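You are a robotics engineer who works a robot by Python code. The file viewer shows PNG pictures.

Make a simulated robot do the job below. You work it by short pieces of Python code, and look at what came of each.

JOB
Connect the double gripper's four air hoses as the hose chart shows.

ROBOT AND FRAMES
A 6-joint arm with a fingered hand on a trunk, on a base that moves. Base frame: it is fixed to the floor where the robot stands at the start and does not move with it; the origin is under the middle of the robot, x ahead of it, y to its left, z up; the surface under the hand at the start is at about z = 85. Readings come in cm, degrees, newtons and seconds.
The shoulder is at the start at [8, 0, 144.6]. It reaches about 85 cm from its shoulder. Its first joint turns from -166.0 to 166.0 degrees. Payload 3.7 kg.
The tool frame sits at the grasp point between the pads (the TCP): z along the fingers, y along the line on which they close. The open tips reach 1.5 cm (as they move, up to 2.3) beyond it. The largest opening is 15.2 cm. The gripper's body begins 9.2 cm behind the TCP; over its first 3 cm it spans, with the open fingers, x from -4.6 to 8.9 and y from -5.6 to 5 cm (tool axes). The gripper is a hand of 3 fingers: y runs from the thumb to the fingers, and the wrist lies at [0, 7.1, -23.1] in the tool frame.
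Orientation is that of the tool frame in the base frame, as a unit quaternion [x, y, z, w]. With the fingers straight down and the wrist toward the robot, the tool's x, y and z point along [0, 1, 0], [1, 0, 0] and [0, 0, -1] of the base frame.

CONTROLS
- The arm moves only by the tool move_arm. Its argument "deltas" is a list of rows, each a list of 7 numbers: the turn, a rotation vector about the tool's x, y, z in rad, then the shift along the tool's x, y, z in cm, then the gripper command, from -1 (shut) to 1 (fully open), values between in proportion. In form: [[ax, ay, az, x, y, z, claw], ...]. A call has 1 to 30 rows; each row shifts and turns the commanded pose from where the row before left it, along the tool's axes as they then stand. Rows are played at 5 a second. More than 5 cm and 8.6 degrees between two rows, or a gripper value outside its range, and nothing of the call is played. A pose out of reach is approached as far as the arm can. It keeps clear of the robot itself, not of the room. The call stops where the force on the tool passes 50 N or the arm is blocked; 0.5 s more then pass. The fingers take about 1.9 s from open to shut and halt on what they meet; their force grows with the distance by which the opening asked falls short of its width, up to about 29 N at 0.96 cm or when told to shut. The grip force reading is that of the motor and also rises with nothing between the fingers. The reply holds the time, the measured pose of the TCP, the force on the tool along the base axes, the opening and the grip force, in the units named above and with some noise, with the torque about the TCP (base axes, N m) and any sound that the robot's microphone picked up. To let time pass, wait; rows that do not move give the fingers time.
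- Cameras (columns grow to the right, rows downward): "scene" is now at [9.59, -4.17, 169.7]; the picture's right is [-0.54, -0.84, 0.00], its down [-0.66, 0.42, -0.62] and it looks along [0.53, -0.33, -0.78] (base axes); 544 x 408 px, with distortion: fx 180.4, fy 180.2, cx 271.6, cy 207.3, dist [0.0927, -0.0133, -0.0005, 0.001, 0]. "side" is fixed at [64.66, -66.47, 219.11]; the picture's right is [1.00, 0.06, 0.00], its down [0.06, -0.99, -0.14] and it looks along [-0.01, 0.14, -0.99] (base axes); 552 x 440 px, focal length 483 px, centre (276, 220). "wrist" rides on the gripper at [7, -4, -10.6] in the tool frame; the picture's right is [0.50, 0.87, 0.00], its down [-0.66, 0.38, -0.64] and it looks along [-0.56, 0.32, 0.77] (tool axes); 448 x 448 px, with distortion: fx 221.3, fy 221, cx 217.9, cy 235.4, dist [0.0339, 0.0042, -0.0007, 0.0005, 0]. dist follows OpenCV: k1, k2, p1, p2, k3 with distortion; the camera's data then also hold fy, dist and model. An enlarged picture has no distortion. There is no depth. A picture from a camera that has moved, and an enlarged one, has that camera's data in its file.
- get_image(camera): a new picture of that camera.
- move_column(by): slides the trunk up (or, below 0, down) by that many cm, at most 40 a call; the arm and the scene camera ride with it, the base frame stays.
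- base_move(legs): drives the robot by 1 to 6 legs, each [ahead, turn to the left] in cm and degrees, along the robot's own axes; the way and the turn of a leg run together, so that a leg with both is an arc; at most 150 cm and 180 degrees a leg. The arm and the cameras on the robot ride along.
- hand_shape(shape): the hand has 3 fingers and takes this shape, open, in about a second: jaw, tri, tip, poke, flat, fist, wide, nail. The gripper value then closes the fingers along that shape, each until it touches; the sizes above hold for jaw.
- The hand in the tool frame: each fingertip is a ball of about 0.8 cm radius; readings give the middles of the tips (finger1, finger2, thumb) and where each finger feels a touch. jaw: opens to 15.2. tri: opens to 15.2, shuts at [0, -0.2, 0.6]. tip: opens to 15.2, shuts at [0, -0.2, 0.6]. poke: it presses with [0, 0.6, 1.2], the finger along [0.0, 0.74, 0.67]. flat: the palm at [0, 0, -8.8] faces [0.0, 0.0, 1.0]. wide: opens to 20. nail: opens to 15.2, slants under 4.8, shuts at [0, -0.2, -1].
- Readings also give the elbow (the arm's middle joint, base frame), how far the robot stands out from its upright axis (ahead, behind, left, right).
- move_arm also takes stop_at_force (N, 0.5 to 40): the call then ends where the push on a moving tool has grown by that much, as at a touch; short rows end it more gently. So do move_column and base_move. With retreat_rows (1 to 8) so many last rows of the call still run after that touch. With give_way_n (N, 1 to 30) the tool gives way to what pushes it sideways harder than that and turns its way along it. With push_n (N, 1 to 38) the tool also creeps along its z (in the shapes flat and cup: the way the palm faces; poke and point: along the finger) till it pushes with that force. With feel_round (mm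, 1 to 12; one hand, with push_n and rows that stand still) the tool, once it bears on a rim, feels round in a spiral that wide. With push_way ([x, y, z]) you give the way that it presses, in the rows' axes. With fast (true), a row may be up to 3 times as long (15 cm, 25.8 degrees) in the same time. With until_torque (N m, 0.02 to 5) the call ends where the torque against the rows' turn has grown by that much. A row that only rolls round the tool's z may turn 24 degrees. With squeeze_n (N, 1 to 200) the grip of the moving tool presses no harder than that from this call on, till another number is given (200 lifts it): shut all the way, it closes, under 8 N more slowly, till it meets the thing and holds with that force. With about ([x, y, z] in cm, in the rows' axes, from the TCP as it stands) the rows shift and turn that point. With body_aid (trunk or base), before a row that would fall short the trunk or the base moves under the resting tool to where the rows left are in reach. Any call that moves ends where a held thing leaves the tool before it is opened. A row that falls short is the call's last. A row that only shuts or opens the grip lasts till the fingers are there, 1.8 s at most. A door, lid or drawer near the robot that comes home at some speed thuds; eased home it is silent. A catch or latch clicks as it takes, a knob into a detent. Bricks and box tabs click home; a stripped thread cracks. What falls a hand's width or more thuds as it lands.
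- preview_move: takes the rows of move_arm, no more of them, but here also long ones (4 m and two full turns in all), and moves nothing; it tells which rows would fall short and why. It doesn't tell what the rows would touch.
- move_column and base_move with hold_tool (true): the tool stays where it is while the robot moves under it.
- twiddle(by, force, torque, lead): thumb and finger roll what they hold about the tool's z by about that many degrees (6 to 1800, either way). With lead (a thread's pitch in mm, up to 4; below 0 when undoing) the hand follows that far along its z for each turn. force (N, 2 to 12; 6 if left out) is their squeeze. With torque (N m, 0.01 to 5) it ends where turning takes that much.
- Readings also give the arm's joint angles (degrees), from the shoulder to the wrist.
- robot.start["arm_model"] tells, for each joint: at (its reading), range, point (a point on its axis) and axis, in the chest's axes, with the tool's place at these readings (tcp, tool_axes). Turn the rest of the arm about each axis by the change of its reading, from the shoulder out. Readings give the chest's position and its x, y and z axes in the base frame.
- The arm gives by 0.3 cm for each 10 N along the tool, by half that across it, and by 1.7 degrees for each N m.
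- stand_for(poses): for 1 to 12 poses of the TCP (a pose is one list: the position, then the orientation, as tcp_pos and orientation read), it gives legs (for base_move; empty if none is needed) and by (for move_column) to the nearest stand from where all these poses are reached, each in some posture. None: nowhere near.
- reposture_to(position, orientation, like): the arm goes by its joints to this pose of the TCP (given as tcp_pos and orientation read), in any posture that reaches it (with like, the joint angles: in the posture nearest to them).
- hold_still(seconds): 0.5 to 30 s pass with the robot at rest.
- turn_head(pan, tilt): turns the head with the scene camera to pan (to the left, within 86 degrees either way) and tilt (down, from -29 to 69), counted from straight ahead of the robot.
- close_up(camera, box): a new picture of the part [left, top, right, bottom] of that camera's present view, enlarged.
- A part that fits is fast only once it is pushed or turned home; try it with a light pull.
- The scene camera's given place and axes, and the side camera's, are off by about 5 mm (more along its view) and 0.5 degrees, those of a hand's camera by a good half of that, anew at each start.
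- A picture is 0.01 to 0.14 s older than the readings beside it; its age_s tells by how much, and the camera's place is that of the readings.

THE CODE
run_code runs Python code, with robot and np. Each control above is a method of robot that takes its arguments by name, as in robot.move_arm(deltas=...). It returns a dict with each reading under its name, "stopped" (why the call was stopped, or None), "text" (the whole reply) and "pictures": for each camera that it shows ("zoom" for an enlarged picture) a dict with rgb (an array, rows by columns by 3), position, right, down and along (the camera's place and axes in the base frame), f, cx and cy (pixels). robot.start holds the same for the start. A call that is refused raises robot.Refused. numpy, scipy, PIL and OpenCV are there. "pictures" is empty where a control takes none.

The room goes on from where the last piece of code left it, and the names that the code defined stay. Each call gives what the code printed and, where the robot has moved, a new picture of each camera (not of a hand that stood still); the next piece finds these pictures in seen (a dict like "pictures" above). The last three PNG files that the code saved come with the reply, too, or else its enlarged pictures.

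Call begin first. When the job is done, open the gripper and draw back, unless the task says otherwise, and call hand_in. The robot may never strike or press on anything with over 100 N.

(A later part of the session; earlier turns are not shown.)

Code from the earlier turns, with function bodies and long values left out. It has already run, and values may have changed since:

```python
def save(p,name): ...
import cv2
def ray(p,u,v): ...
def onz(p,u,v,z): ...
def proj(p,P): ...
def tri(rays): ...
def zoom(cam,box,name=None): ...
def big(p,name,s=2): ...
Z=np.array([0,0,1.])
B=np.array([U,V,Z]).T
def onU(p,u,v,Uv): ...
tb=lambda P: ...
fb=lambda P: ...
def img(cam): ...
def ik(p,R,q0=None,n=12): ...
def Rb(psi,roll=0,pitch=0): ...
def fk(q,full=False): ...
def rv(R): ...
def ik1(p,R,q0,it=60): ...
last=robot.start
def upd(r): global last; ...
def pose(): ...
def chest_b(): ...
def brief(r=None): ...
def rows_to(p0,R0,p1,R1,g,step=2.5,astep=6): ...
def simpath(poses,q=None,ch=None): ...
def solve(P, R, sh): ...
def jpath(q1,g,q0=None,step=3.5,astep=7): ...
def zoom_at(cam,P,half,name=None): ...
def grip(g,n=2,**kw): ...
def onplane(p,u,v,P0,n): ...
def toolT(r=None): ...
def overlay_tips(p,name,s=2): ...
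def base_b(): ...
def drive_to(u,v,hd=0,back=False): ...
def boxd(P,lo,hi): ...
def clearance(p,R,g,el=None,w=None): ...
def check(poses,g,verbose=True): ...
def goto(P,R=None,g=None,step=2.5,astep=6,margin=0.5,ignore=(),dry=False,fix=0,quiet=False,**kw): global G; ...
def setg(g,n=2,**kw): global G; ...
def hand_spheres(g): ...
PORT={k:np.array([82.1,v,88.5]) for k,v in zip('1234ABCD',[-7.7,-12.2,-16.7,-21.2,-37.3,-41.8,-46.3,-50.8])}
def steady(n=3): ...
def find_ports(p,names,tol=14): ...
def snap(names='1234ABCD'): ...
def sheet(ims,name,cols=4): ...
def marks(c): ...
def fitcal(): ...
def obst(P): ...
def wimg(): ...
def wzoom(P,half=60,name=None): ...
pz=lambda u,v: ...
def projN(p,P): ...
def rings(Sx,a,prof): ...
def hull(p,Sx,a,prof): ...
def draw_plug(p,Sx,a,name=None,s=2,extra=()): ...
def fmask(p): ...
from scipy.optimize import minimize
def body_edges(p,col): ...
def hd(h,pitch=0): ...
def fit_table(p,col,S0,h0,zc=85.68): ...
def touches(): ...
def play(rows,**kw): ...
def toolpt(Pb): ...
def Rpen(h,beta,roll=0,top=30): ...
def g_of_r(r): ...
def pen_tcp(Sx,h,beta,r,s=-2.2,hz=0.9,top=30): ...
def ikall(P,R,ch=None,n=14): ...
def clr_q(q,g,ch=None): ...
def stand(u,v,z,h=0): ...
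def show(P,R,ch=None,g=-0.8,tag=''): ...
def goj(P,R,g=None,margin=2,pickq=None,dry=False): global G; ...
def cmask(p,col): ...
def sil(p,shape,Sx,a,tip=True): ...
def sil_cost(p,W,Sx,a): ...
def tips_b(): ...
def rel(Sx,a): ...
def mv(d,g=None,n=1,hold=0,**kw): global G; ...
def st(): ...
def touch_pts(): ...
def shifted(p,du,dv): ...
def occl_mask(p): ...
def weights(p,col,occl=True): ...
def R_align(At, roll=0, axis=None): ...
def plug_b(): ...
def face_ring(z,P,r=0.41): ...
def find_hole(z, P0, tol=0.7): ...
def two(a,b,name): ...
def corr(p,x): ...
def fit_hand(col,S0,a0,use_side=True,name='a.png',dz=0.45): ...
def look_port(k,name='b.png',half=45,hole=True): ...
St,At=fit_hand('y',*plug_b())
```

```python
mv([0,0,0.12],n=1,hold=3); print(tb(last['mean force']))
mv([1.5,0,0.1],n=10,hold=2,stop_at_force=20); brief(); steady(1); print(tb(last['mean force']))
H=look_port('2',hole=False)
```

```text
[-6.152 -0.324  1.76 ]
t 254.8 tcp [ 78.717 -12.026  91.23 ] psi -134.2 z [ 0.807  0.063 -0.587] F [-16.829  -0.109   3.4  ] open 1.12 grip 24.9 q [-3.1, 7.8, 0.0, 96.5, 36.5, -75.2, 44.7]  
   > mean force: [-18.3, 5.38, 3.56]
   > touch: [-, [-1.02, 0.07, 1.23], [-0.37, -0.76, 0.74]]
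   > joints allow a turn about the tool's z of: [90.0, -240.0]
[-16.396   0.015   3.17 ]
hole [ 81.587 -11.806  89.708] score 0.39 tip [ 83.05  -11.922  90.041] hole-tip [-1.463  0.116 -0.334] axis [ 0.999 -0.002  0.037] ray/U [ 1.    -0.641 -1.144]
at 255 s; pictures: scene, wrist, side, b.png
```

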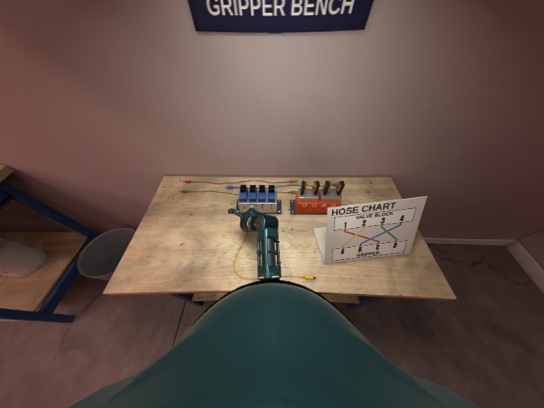

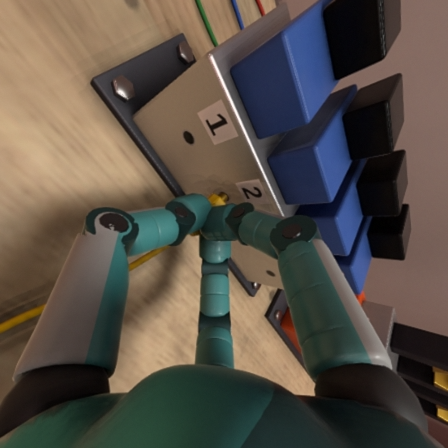

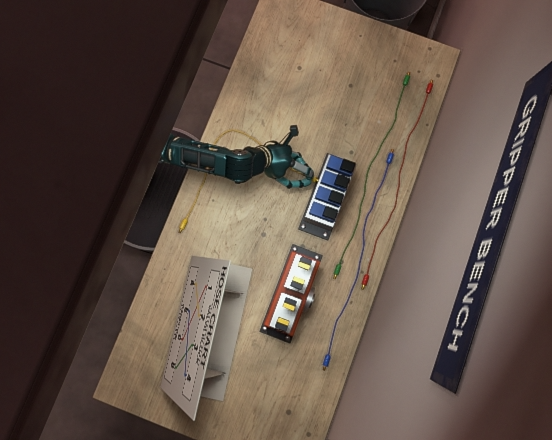

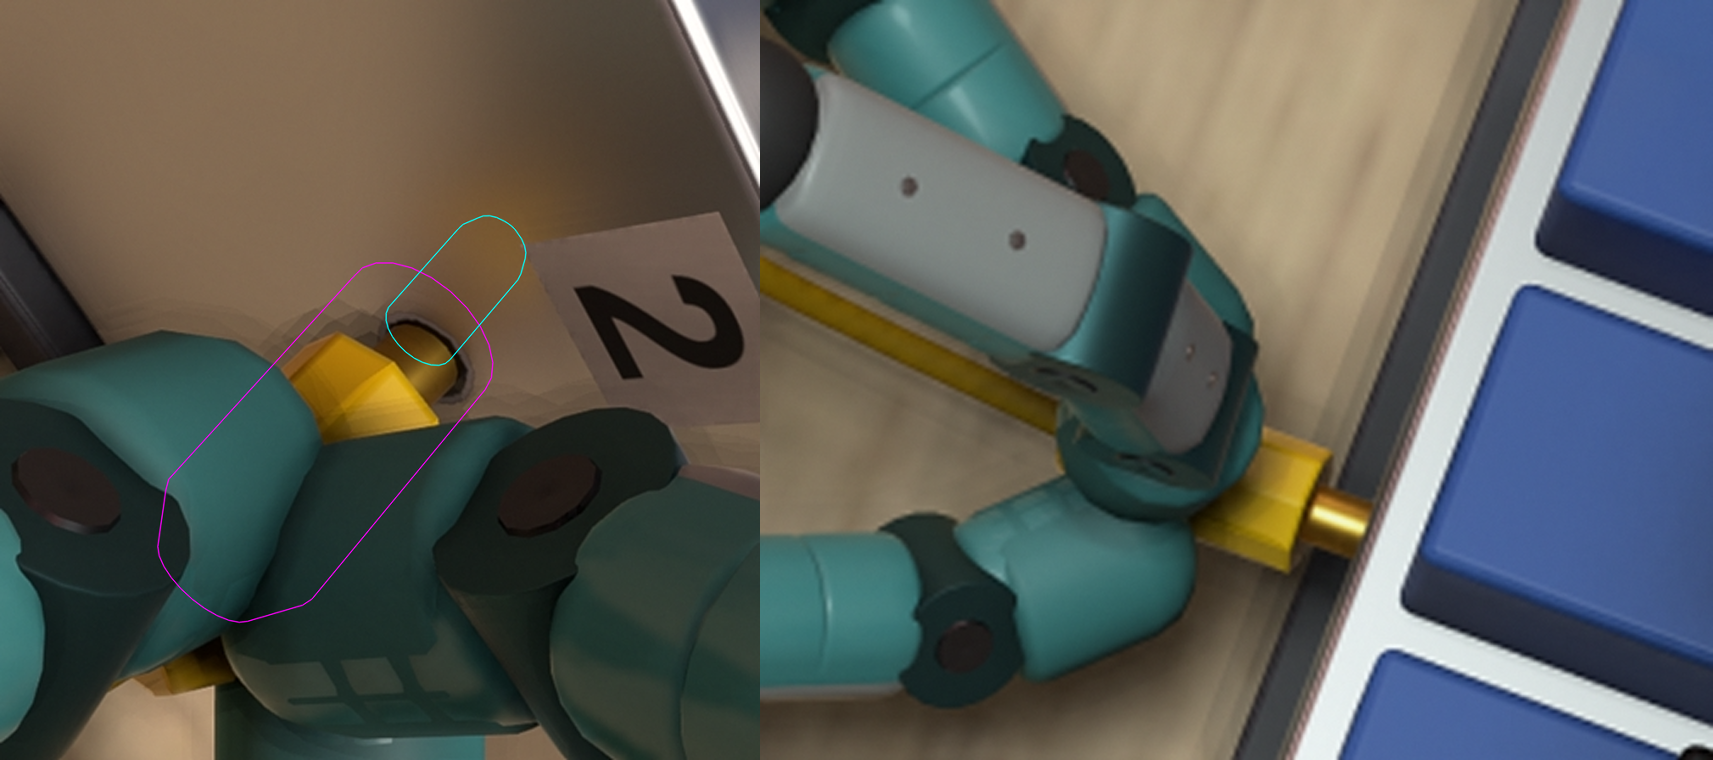

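```python
def F(): return tb(last['mean force']) if 'mean force' in last else tb(last['force'])
for i in range(3):
    mv([-0.3,0,0],n=1,hold=4); print(F(),pose()[0],last['grip_force'])
St=St-0.85*At
St,At=fit_hand('y',*plug_b())
z=wzoom(PORT['2']-[1.5,0,0],45,'b.png')
zoom_at('scene',PORT['2']-[1.5,0,0],10,'c.png');
```

```text
[-11.572  -0.745   2.46 ] [ 78.705 -12.019  91.25 ] 24.8
[-6.657  0.828  1.96 ] [ 78.682 -12.047  91.27 ] 25.1
[-3.019  1.05   2.77 ] [ 78.738 -11.956  91.22 ] 24.7
in hand: S [ 80.746 -12.077  89.767] heading -3.3 pitch -0.5 tool S [-0.146  0.213  2.458] a [0.441 0.378 0.814] shift [0.332 0.891]
   tips rel [[-2.17, 0.05, 1.32], [-1.83, -1.04, 0.49], [-2.11, 0.95, 0.79]]
at 259 s; pictures: scene, wrist, side, a.png, b.png, c.png
```

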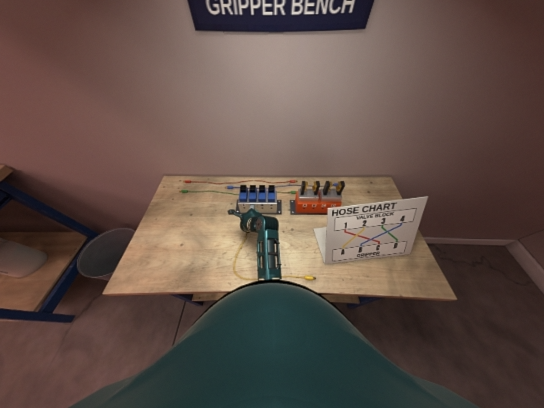

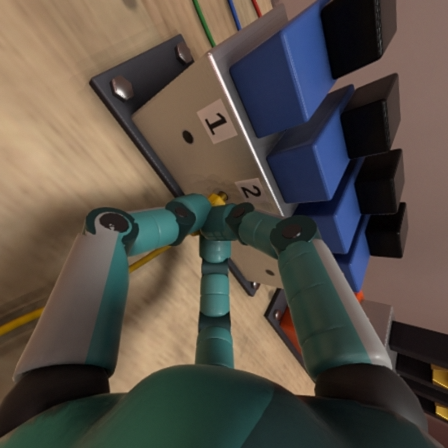

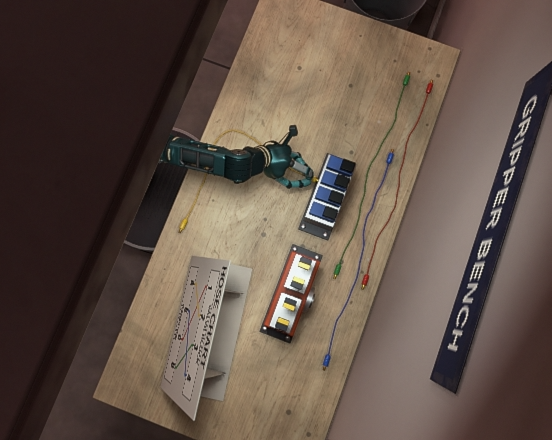

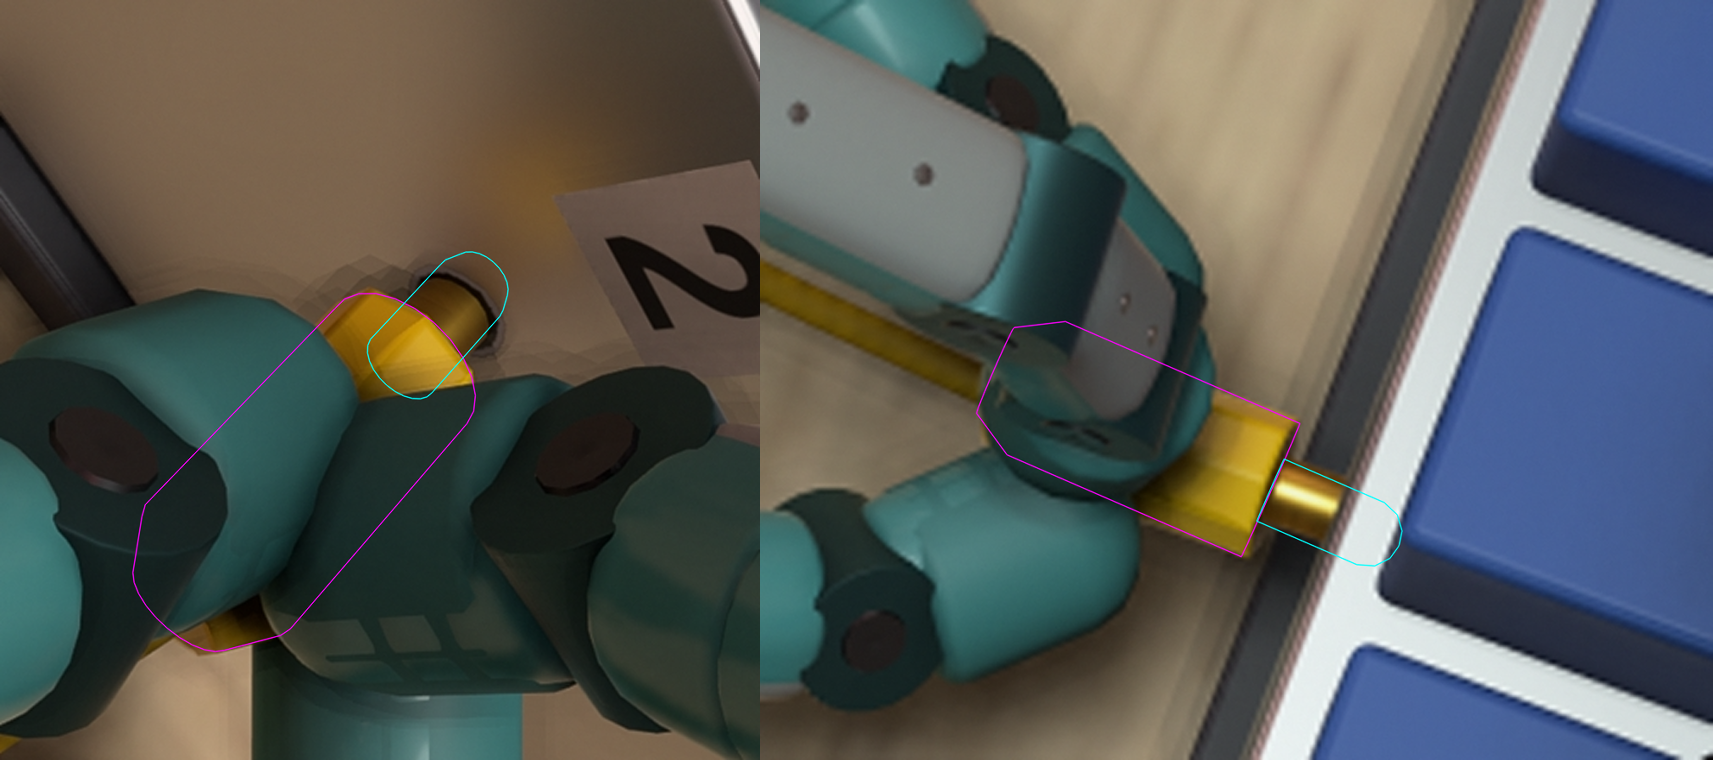

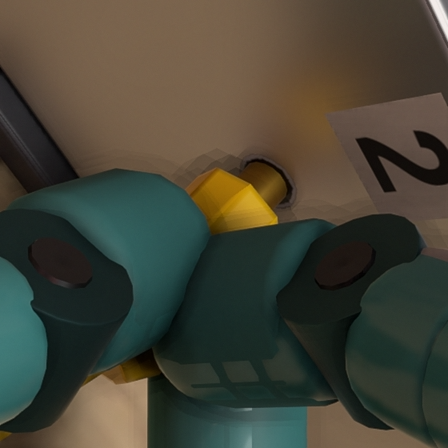

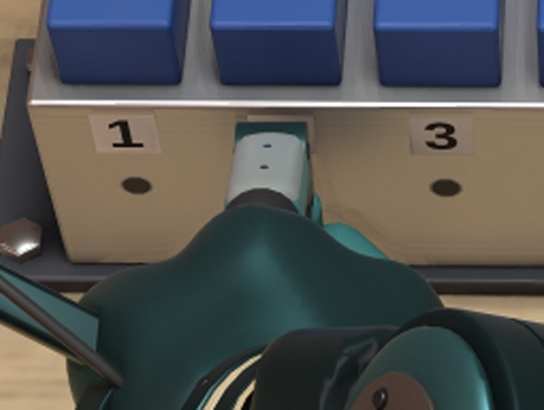

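```python
ims=[]
for i in range(6):
    mv([-0.15,0,0.02],n=1,hold=4); print(F(),pose()[0],last['grip_force']); ims.append(zoom_at('side',PORT['2']-[1.0,0,0],9)['rgb'])
    if F()[0]>3.5: break
sheet(ims,'a.png',3)
```

```text
[-1.277  0.199  2.93 ] [ 78.725 -11.95   91.23 ] 25.4
[1.8   0.005 2.92 ] [ 78.696 -11.959  91.24 ] 25.0
[4.109 0.159 2.32 ] [ 78.697 -12.063  91.28 ] 24.4
at 262 s; pictures: scene, wrist, side, a.png
```

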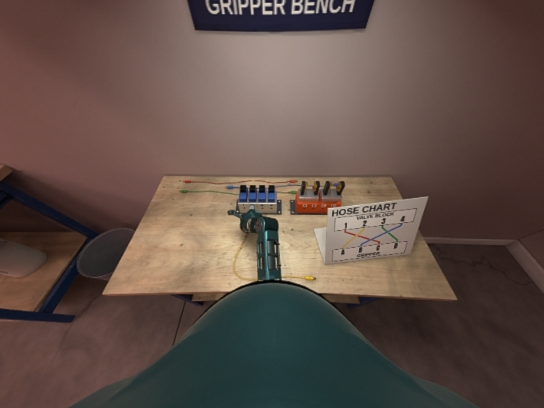

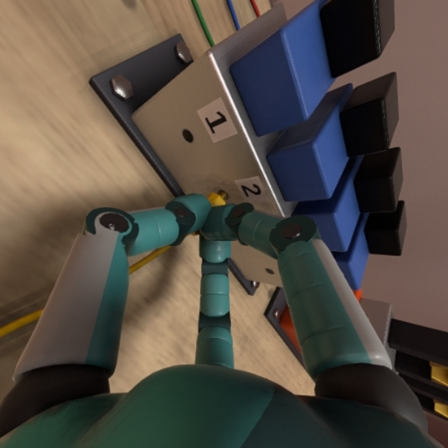

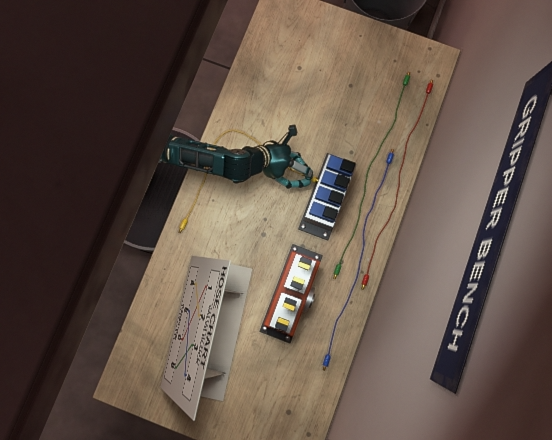

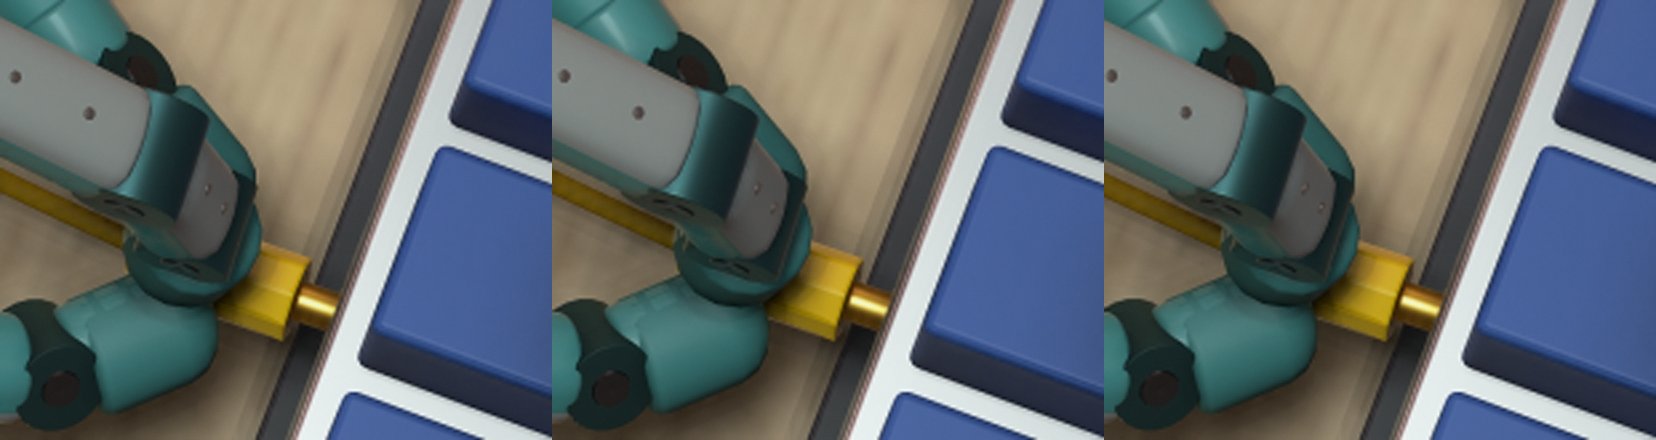

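```python
def Mo(): return tb(last['moment'])
def null(n=4,fx=None,k=14.):
    for i in range(n):
        f=F(); d=np.clip(f/k,-0.2,0.2); d[0]=0 if fx is None else np.clip((f[0]-fx)/k,-0.3,0.3)
        if np.abs(d*k).max()<0.5: break
        mv(d,n=1,hold=5); print('  null',F(),Mo(),pose()[0],last['grip_force'])
null(6,fx=0)
ims=[zoom_at('side',PORT['2']-[1.0,0,0],9)['rgb']]
for i in range(5):
    f=F(); mv([0.25,f[1]/14,f[2]/14],n=1,hold=5); print(F(),Mo(),pose()[0],last['grip_force']); ims.append(zoom_at('side',PORT['2']-[1.0,0,0],9)['rgb'])
sheet(ims,'a.png',3)
```

```text
null [ 0.529 -0.422  0.84 ] [ 0.007  0.044 -0.02 ] [ 78.71 -12.07  91.3 ] 25.5
  null [ 0.835 -0.463  1.36 ] [ 0.019  0.006 -0.01 ] [ 78.71 -12.07  91.3 ] 25.2
  null [-1.487  0.773 -1.35 ] [0.011 0.066 0.02 ] [ 78.615 -12.068  91.31 ] 24.9
  null [ 0.653 -1.022 -1.14 ] [-0.035  0.01  -0.06 ] [ 78.603 -12.03   91.32 ] 24.6
  null [-0.344 -0.578  1.33 ] [-0.016 -0.015 -0.04 ] [ 78.568 -12.051  91.29 ] 14.1
  null [-0.166 -0.408  0.19 ] [-0.013  0.007  0.   ] [ 78.597 -12.178  91.36 ] 11.5
[-2.75 -0.05  0.69] [-0.011  0.07   0.01 ] [ 78.612 -12.226  91.44 ] 25.2
[-6.929 -0.587  2.18 ] [-0.033  0.073 -0.05 ] [ 78.66  -12.211  91.48 ] 24.9
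[-3.712  0.384  1.95 ] [ 0.013 -0.007  0.   ] [ 79.265 -12.138  91.62 ] 21.9
[-2.571  0.32   0.87 ] [0.004 0.054 0.05 ] [ 79.552 -12.017  91.67 ] 24.7
[-5.322  0.039  0.26 ] [ 0.018  0.11  -0.03 ] [ 79.574 -12.02   91.68 ] 25.0
at 278 s; pictures: scene, wrist, side, a.png
```

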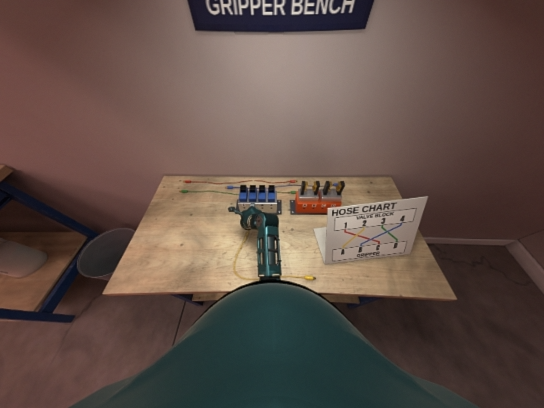

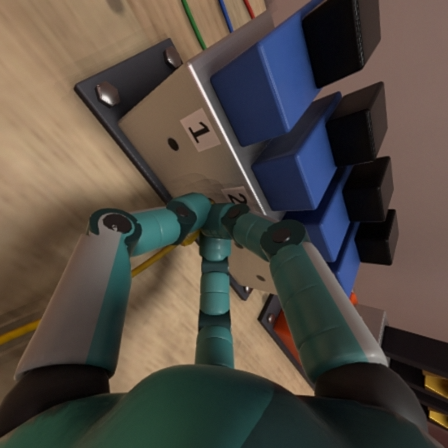

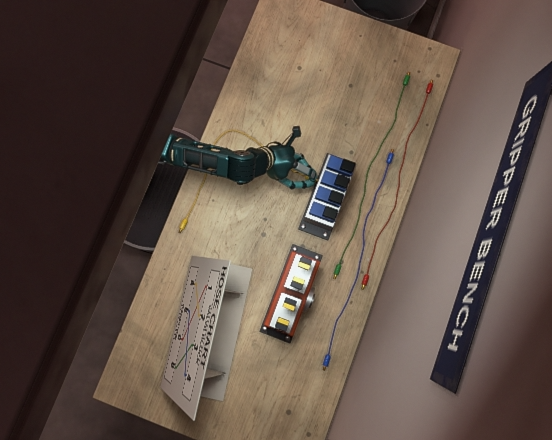

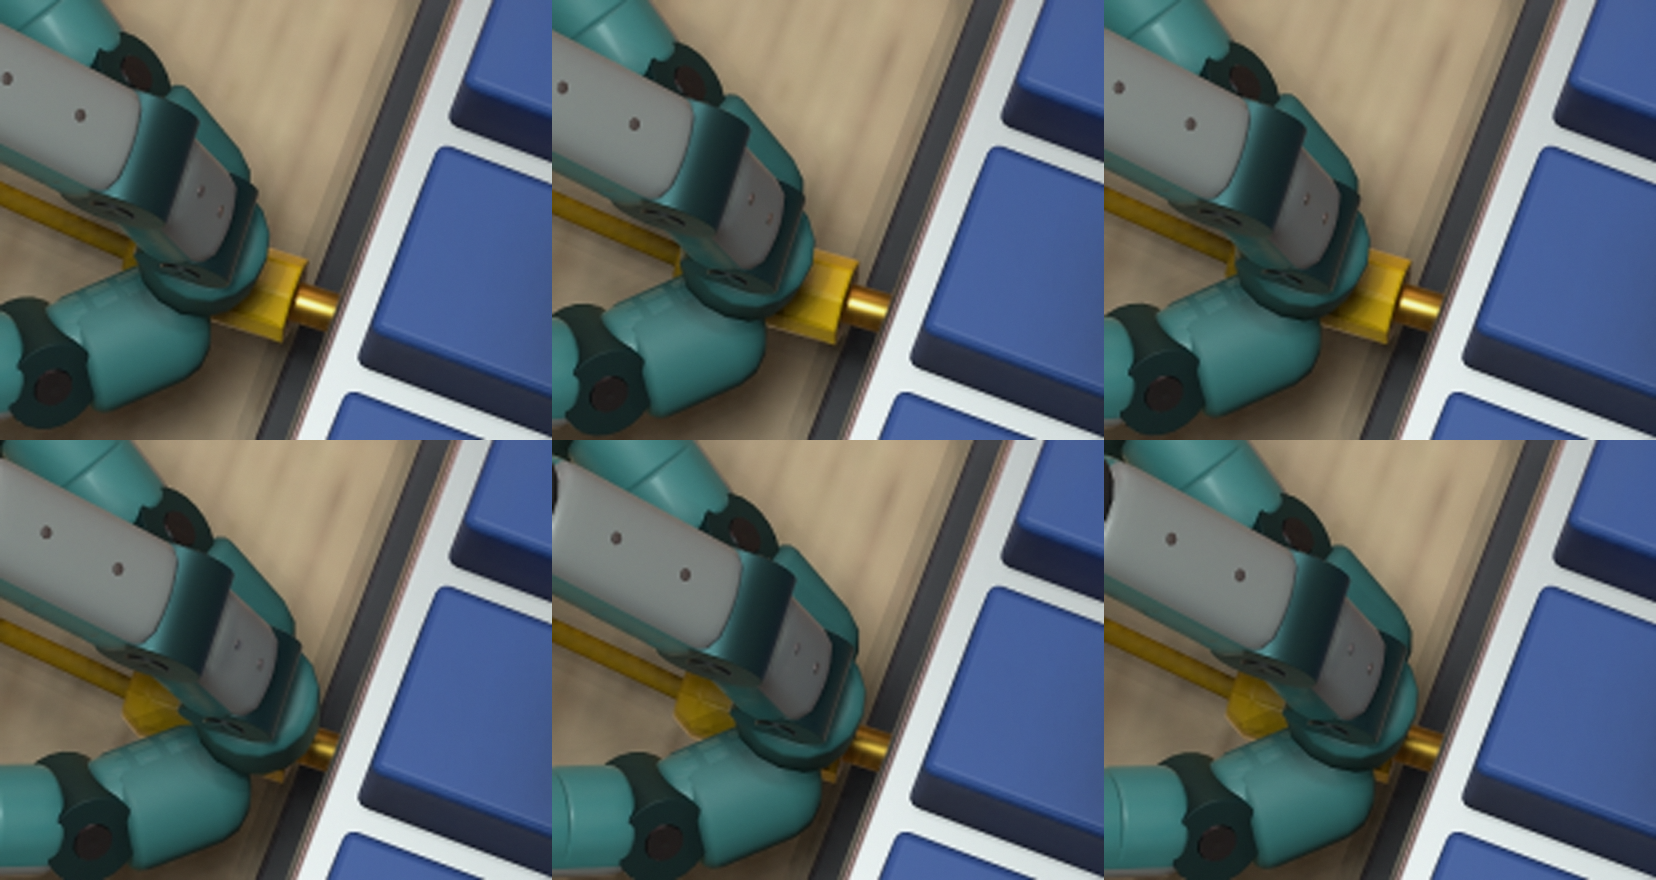

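```python
mv([-0.3,0,0],n=1,hold=2); print(F())
setg(g_of_r(2.5),3); brief()
mv([-1.5,0,2.0],n=4,hold=2); brief()
z=wzoom(PORT['2']-[2,0,0],60); two(z['rgb'],zoom_at('side',PORT['2']-[2.0,0,0],14)['rgb'],'a.png')
```

```text
[-1.147  0.522  0.11 ]
t 280.3 tcp [ 79.15  -12.069  91.38 ] psi -133.8 z [ 0.812  0.06  -0.58 ] F [-7.206  0.269 -3.   ] open 3.34 grip 0.1 q [-2.9, 8.0, 0.0, 96.9, 36.4, -75.3, 44.6]  
   > mean force: [-3.2, 0.99, -0.89]
   > touch: [[2.2, 1.69, 1.04], -, -]
   > joints allow a turn about the tool's z of: [90.0, -240.0]
t 281.7 tcp [ 78.203 -12.123  93.79 ] psi -133.7 z [ 0.815  0.057 -0.577] F [ 0.399 -0.609  0.   ] open 3.37 grip 0.0 q [-3.0, 6.5, 0.0, 103.5, 35.7, -79.1, 47.5]  
   > mean force: [-0.19, -0.25, 0.02]
   > joints allow a turn about the tool's z of: [170.0, -320.0]
at 282 s; pictures: scene, wrist, side, a.png
```

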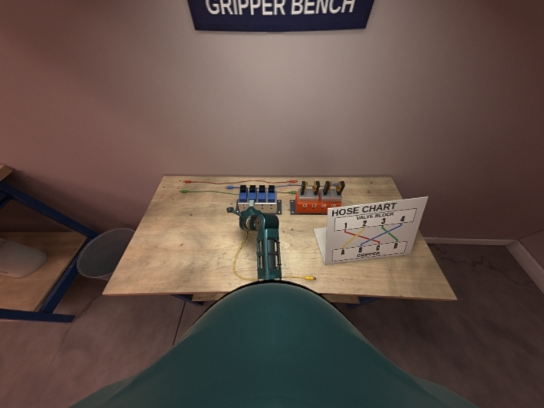

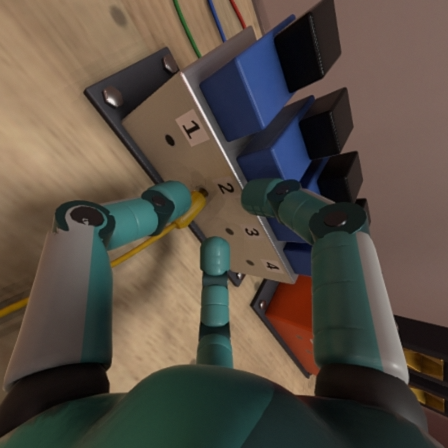

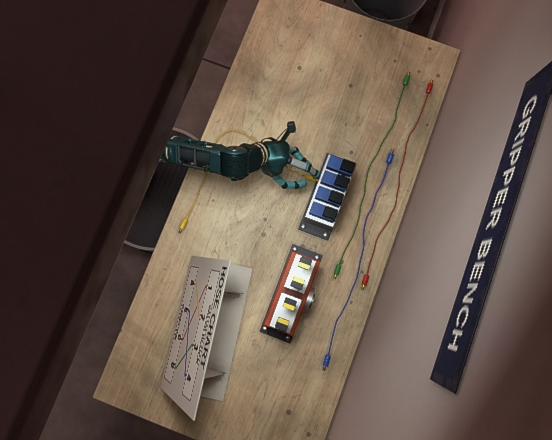

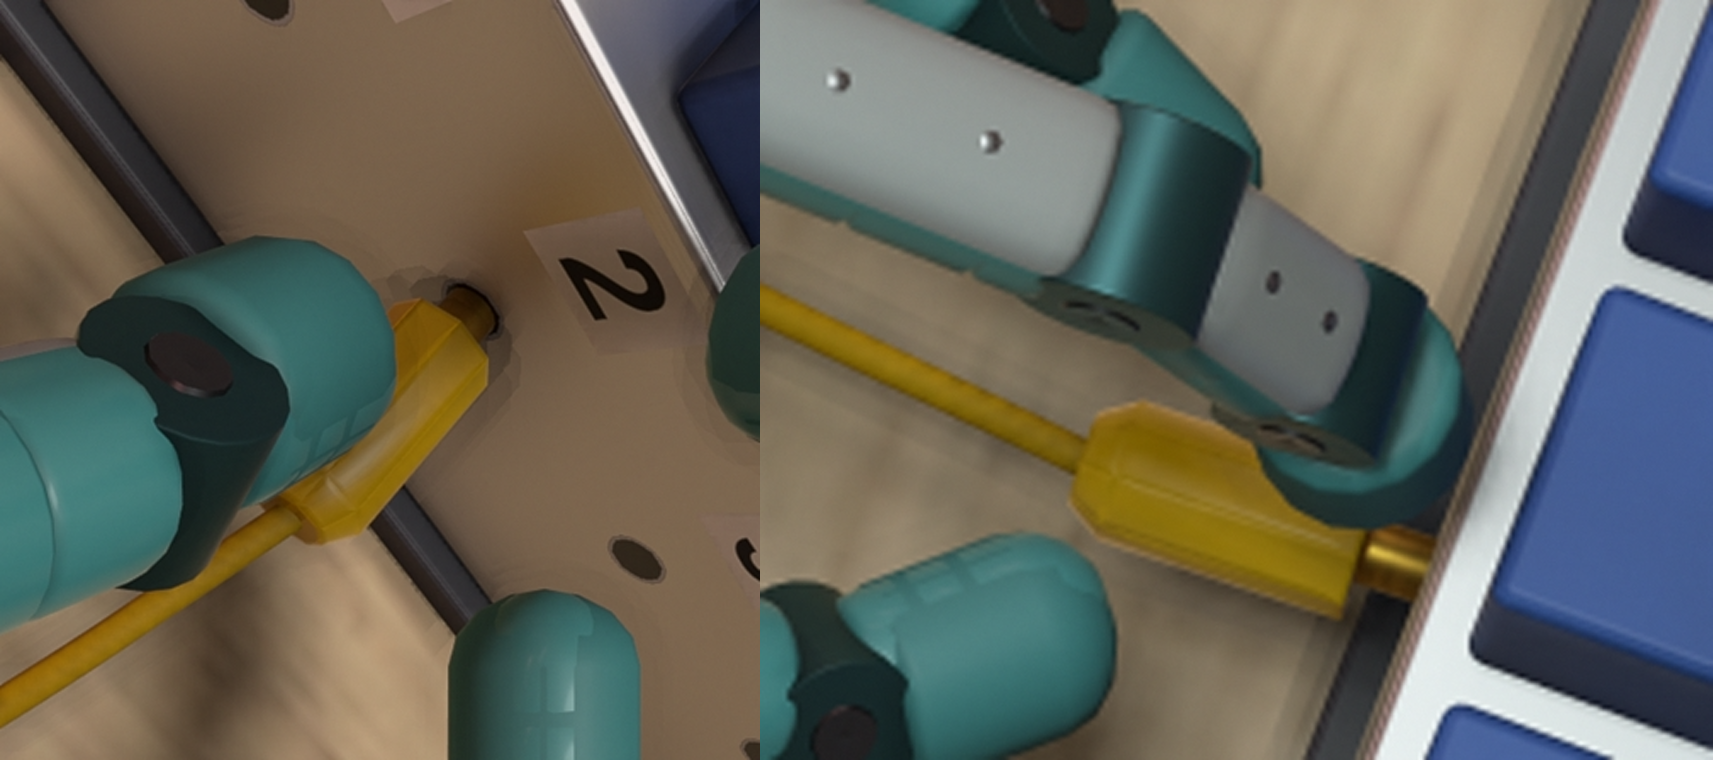

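```python
def fit_socket(col,k,gap,name='a.png'):
    S0=PORT[k]+[-gap,-0.3,-0.35]; S0[0]=PORT[k][0]-gap; a0=np.array([1.,0,0]); zw=wzoom(S0-1.2*a0,55); Ww=weights(zw,col)
    kw=(zw['f']/np.linalg.norm(fb(S0)-zw['position']))**2
    def un(x):
        a=a0+[0,x[2]*0.3,x[3]*0.3]; a/=np.linalg.norm(a); return S0+[0,x[0],x[1]],a
    def f(x):
        Sx,a=un(x); m=sil(zw,Ww.shape,Sx,a,tip=False); return -float((m*Ww).sum())/255/kw+3*x[2]**2+0.1*x[3]**2
    x=np.zeros(4)
    for s in (0.4,0.15):
        x=minimize(f,x,method='Nelder-Mead',options=dict(initial_simplex=np.vstack([x,x+s*np.eye(4)]),xatol=0.005,fatol=0.001,maxfev=400)).x
    Sx,a=un(x); two(draw_plug(zw,Sx,a,s=2),zoom_at('side',PORT[k]-[2.0,0,0],14)['rgb'],name)
    p,R=zw['tool']; T=p+np.array(last['fingertips'])@R.T; l=np.cross(Z,a); l/=np.linalg.norm(l); u=np.cross(a,l)
    print('socket: S',Sx,'heading %.1f pitch %.1f'%(np.degrees(np.arctan2(a[1],a[0])),np.degrees(np.arcsin(a[2]))),'tips rel',np.array([(T-Sx)@a,(T-Sx)@l,(T-Sx)@u]).T.round(2).tolist())
    return Sx,a
goto([76,-12.1,92.8],Rpen(0,33),g=g_of_r(2.5),step=1); steady(1)
Ss,As=fit_socket('y','2',0.78)
```

```text
check: ikerr 0.00 qend [ -6.   1.   0. 107.  31. -73.  50.] {'table': (5.6, 4), 'valve': (2.0, 0)}
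t 282.9 tcp [ 75.857 -12.089  92.69 ] psi -133.2 z [ 0.838  0.004 -0.546] F [-0.089  0.286  0.1  ] open 3.35 grip 0.0 q [-5.8, 1.1, 0.0, 107.0, 31.6, -73.4, 49.1]  
   > joints allow a turn about the tool's z of: [80.0, -250.0]
socket: S [ 80.807 -12.054  89.975] heading -0.1 pitch 1.3 tips rel [[-2.74, -0.1, 4.57], [-5.04, -2.09, 1.34], [-4.99, 2.1, 1.52]]
at 283 s; pictures: scene, wrist, side, a.png
```

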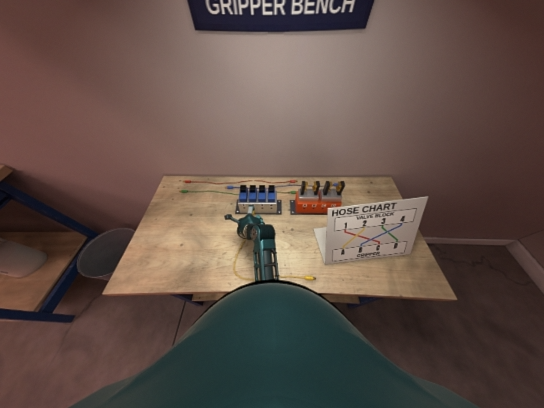

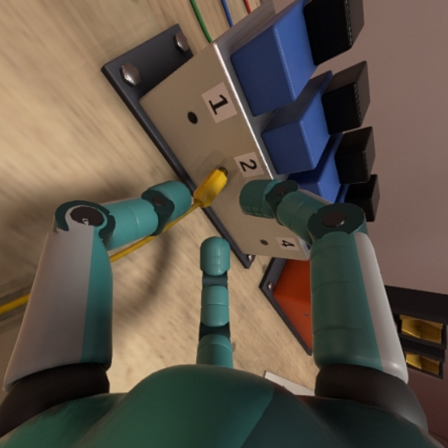

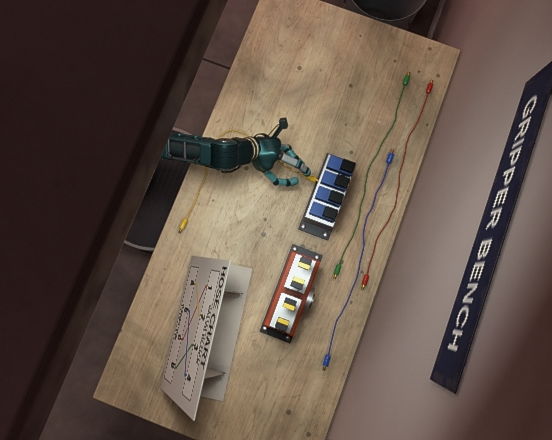

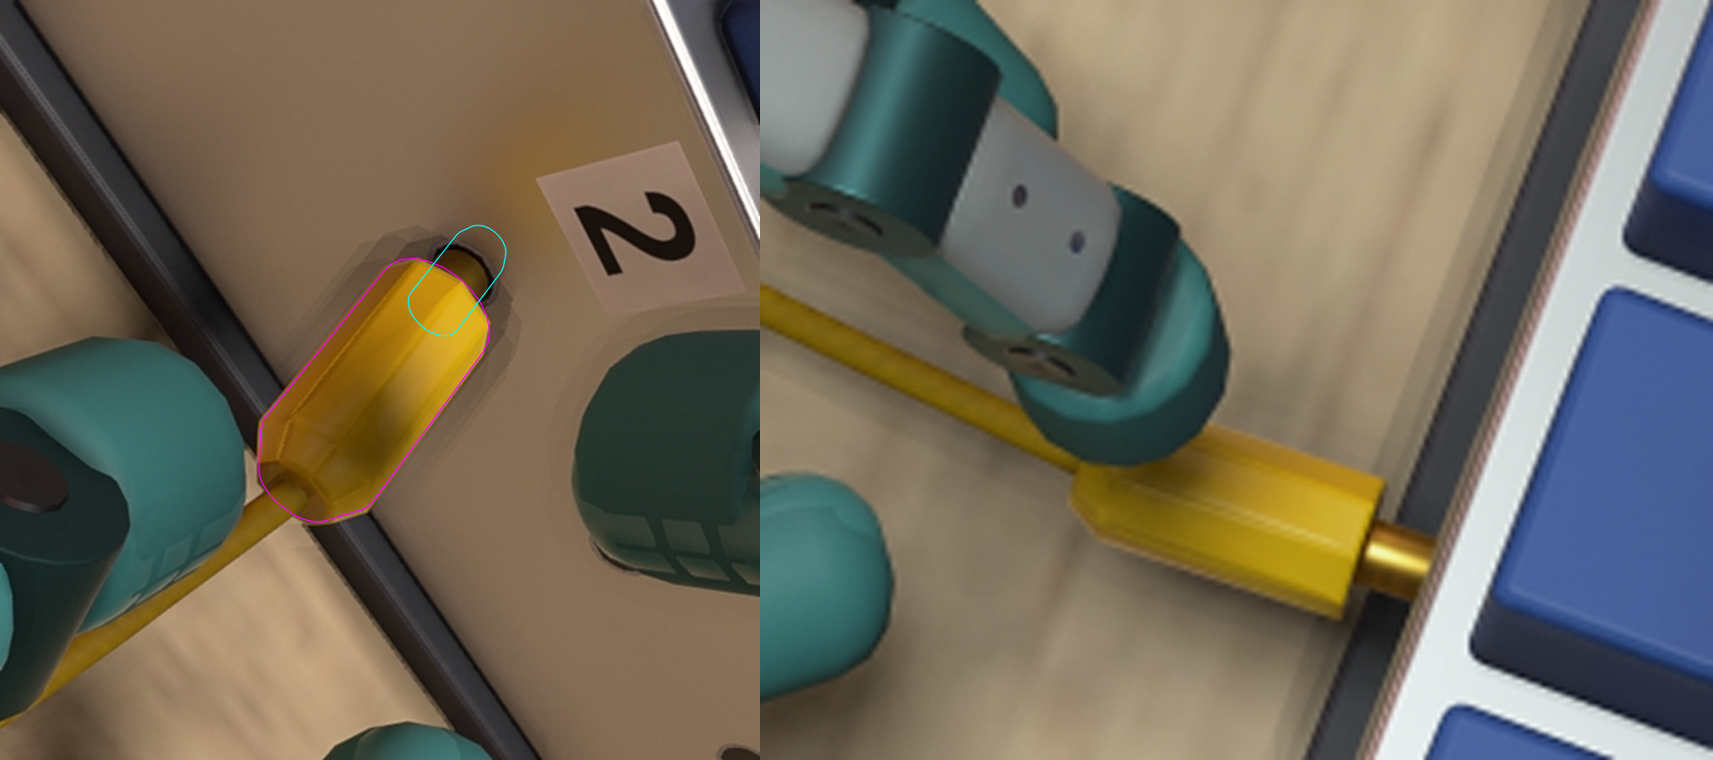

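```python
mv([0.3,0,-1.9],n=4,hold=1)
mv([0,0,0],g_of_r(1.35),hold=3,squeeze_n=200); brief()
Ss,As=fit_socket('y','2',0.78,'b.png')
ims=[]
mv([1.5,0,0],n=12,hold=1,stop_at_force=4); brief(); steady(1); print(F())
Ss,As=fit_socket('y','2',0.78,'a.png')
```

```text
t 286.4 tcp [ 76.179 -12.083  90.83 ] psi -133.2 z [ 0.838  0.004 -0.546] F [-0.03   0.095  0.2  ] open 1.01 grip 0.1 q [-6.0, 1.1, 0.0, 102.8, 32.3, -69.8, 46.9]  
   > mean force: [0.1, -0.02, 0.11]
   > joints allow a turn about the tool's z of: [80.0, -250.0]
socket: S [ 80.807 -12.063  89.911] heading 0.3 pitch 2.1 tips rel [[-3.27, 0.09, 1.91], [-4.45, -1.16, 0.17], [-4.52, 1.29, 0.13]]
t 289.5 tcp [ 77.631 -12.102  90.93 ] psi -133.2 z [ 0.838  0.004 -0.546] F [-1.055  1.033 -0.3  ] open 1.06 grip 0.1 q [-5.6, 3.6, 0.0, 100.1, 32.6, -69.8, 46.4]  
   > touch: [-, -, [-0.08, -0.8, 0.93]]
   > joints allow a turn about the tool's z of: [80.0, -250.0]
[-1.821  0.7    0.07 ]
socket: S [ 80.807 -12.145  89.929] heading 1.0 pitch 3.0 tips rel [[-1.78, 0.12, 2.02], [-2.99, -1.11, 0.21], [-3.05, 1.35, 0.26]]
at 290 s; pictures: scene, wrist, side, b.png, a.png
```

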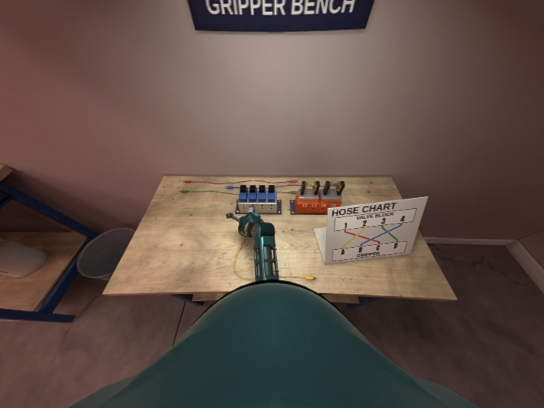

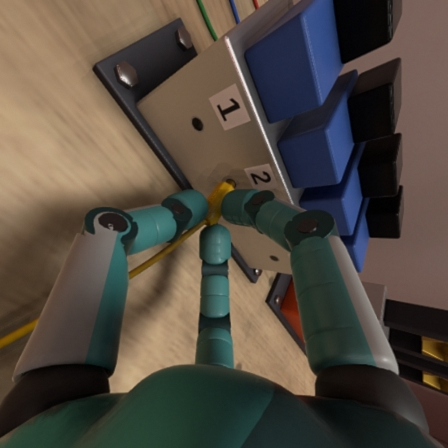

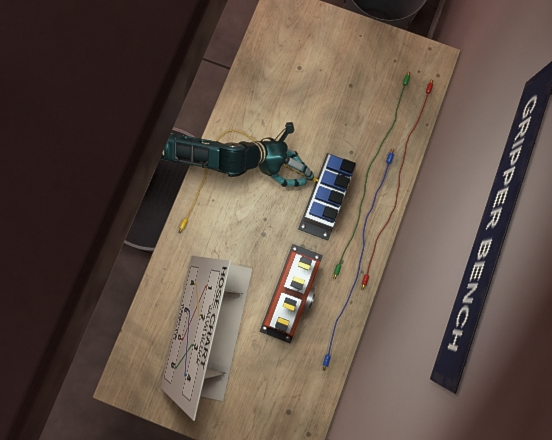

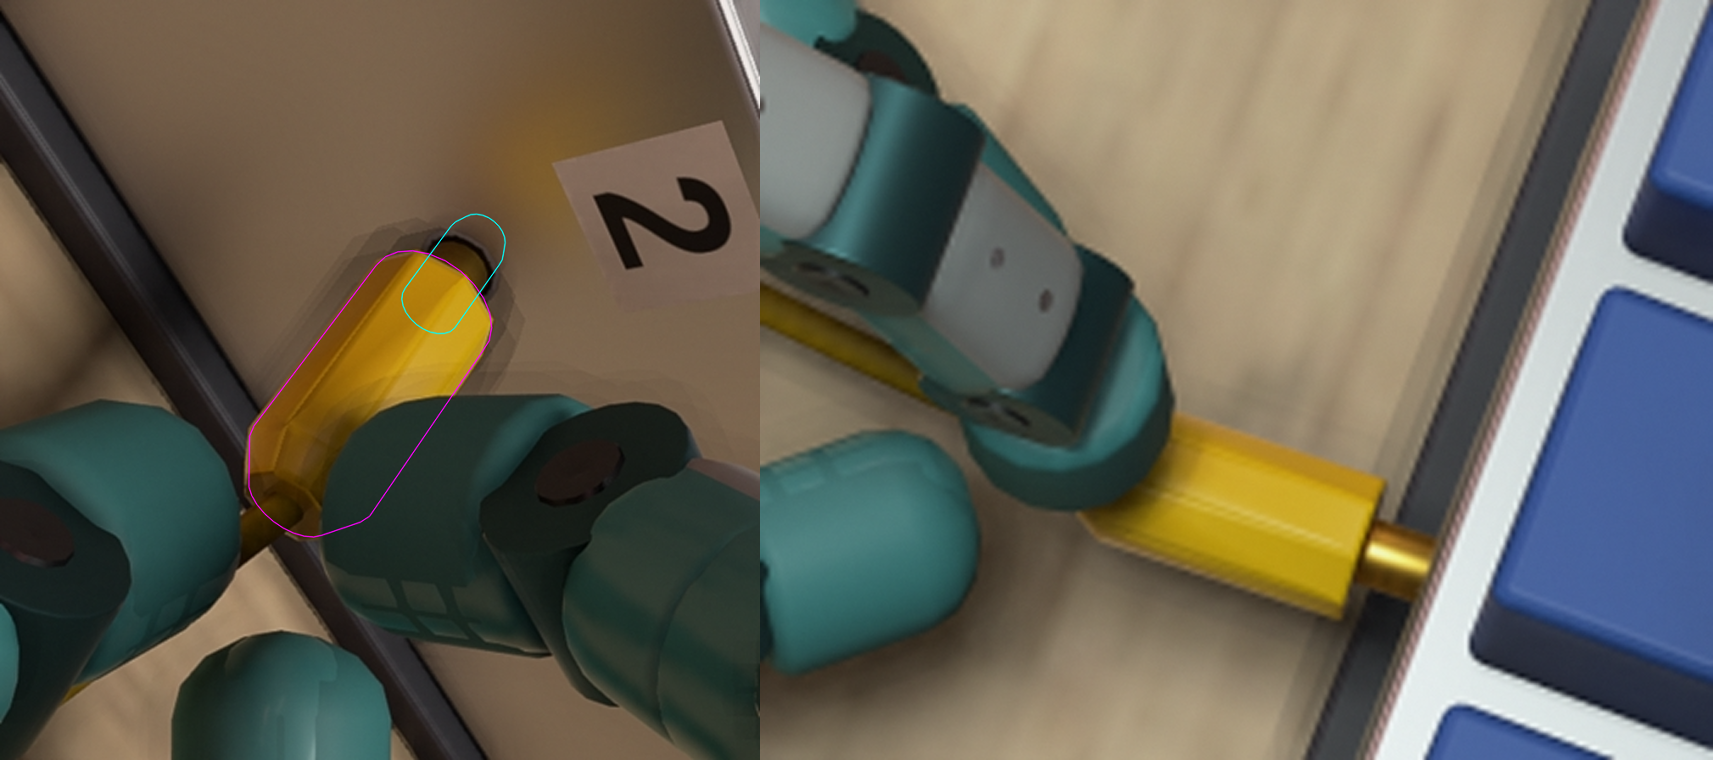

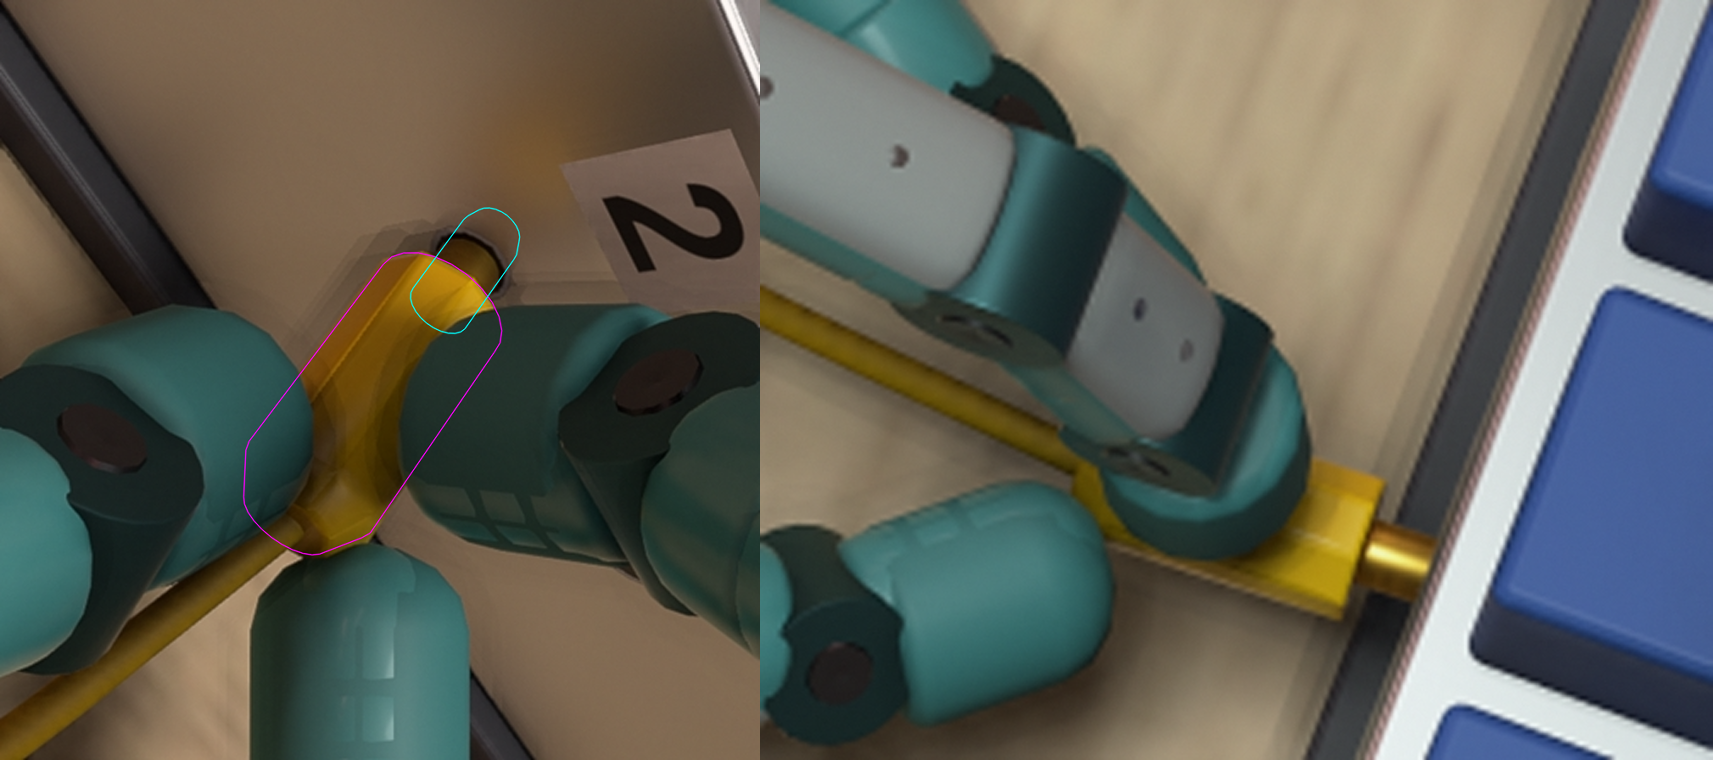

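```python
mv([-1.1,0.08,-0.15],n=3,hold=1)
mv([0,0,0],g_of_r(1.0),hold=3); brief(); print(last['fingertips'])
ims=[]
def sview(k): return zoom_at('side',PORT[k]-[1.5,0,0],10)['rgb']
for i in range(8):
    f=F(); mv([0.4,f[1]/25,f[2]/25],n=2,hold=3); print(F(),pose()[0],last['opening'],last['grip_force'],touch_pts(),[l for l in last['text'].split('\n') if 'sound' in l or 'click' in l]); ims.append(sview('2'))
    if F()[0]<-30: break
sheet(ims[-6:],'a.png',3)
```

```text
t 292.6 tcp [ 76.552 -11.967  90.77 ] psi -133.2 z [ 0.838  0.004 -0.546] F [-0.734 -0.333  1.   ] open 0.54 grip 5.2 q [-6.0, 1.9, 0.0, 101.8, 32.3, -69.6, 46.8]  
   > mean force: [-0.32, -0.06, -0.12]
   > joints allow a turn about the tool's z of: [80.0, -250.0]
[[0.63, 0.43, 0.37], [-0.59, 0.38, 0.48], [0.07, -0.83, 0.53]]
[-0.818  0.206  0.62 ] [ 76.949 -12.032  90.78 ] 0.43 0.1 [None, None, None] []
[-0.006 -0.316  0.   ] [ 76.984 -12.042  90.8  ] 0.33 0.0 [None, None, None] []
[-3.453  0.024  0.34 ] [ 77.144 -11.918  90.78 ] 0.35 0.1 [None, [-0.54, 0.2, 1.05], [-0.09, -0.56, 1.22]] []
[-7.284  0.622  0.66 ] [ 77.356 -11.926  90.83 ] 0.38 0.0 [None, [-0.65, 0.17, 0.99], [-0.21, -0.75, 1.17]] []
[-11.232   0.754   1.34 ] [ 77.471 -11.89   90.73 ] 0.35 0.1 [None, [-0.58, 0.17, 1.07], [-0.18, -0.7, 1.05]] []
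[-15.702  -0.397   1.06 ] [ 77.417 -11.886  90.71 ] 0.46 0.1 [None, [-0.73, 0.18, 0.98], [-0.2, -0.64, 0.95]] []
[-20.894  -0.339   1.97 ] [ 77.633 -11.84   90.67 ] 0.38 0.0 [None, [-0.74, 0.16, 1.0], [-0.21, -0.79, 1.04]] []
[-20.566   0.287   2.92 ] [ 78.204 -11.924  91.09 ] 0.51 0.2 [None, [-0.66, 0.15, 0.97], [-0.13, -0.78, 0.98]] []
at 302 s; pictures: scene, wrist, side, a.png
```

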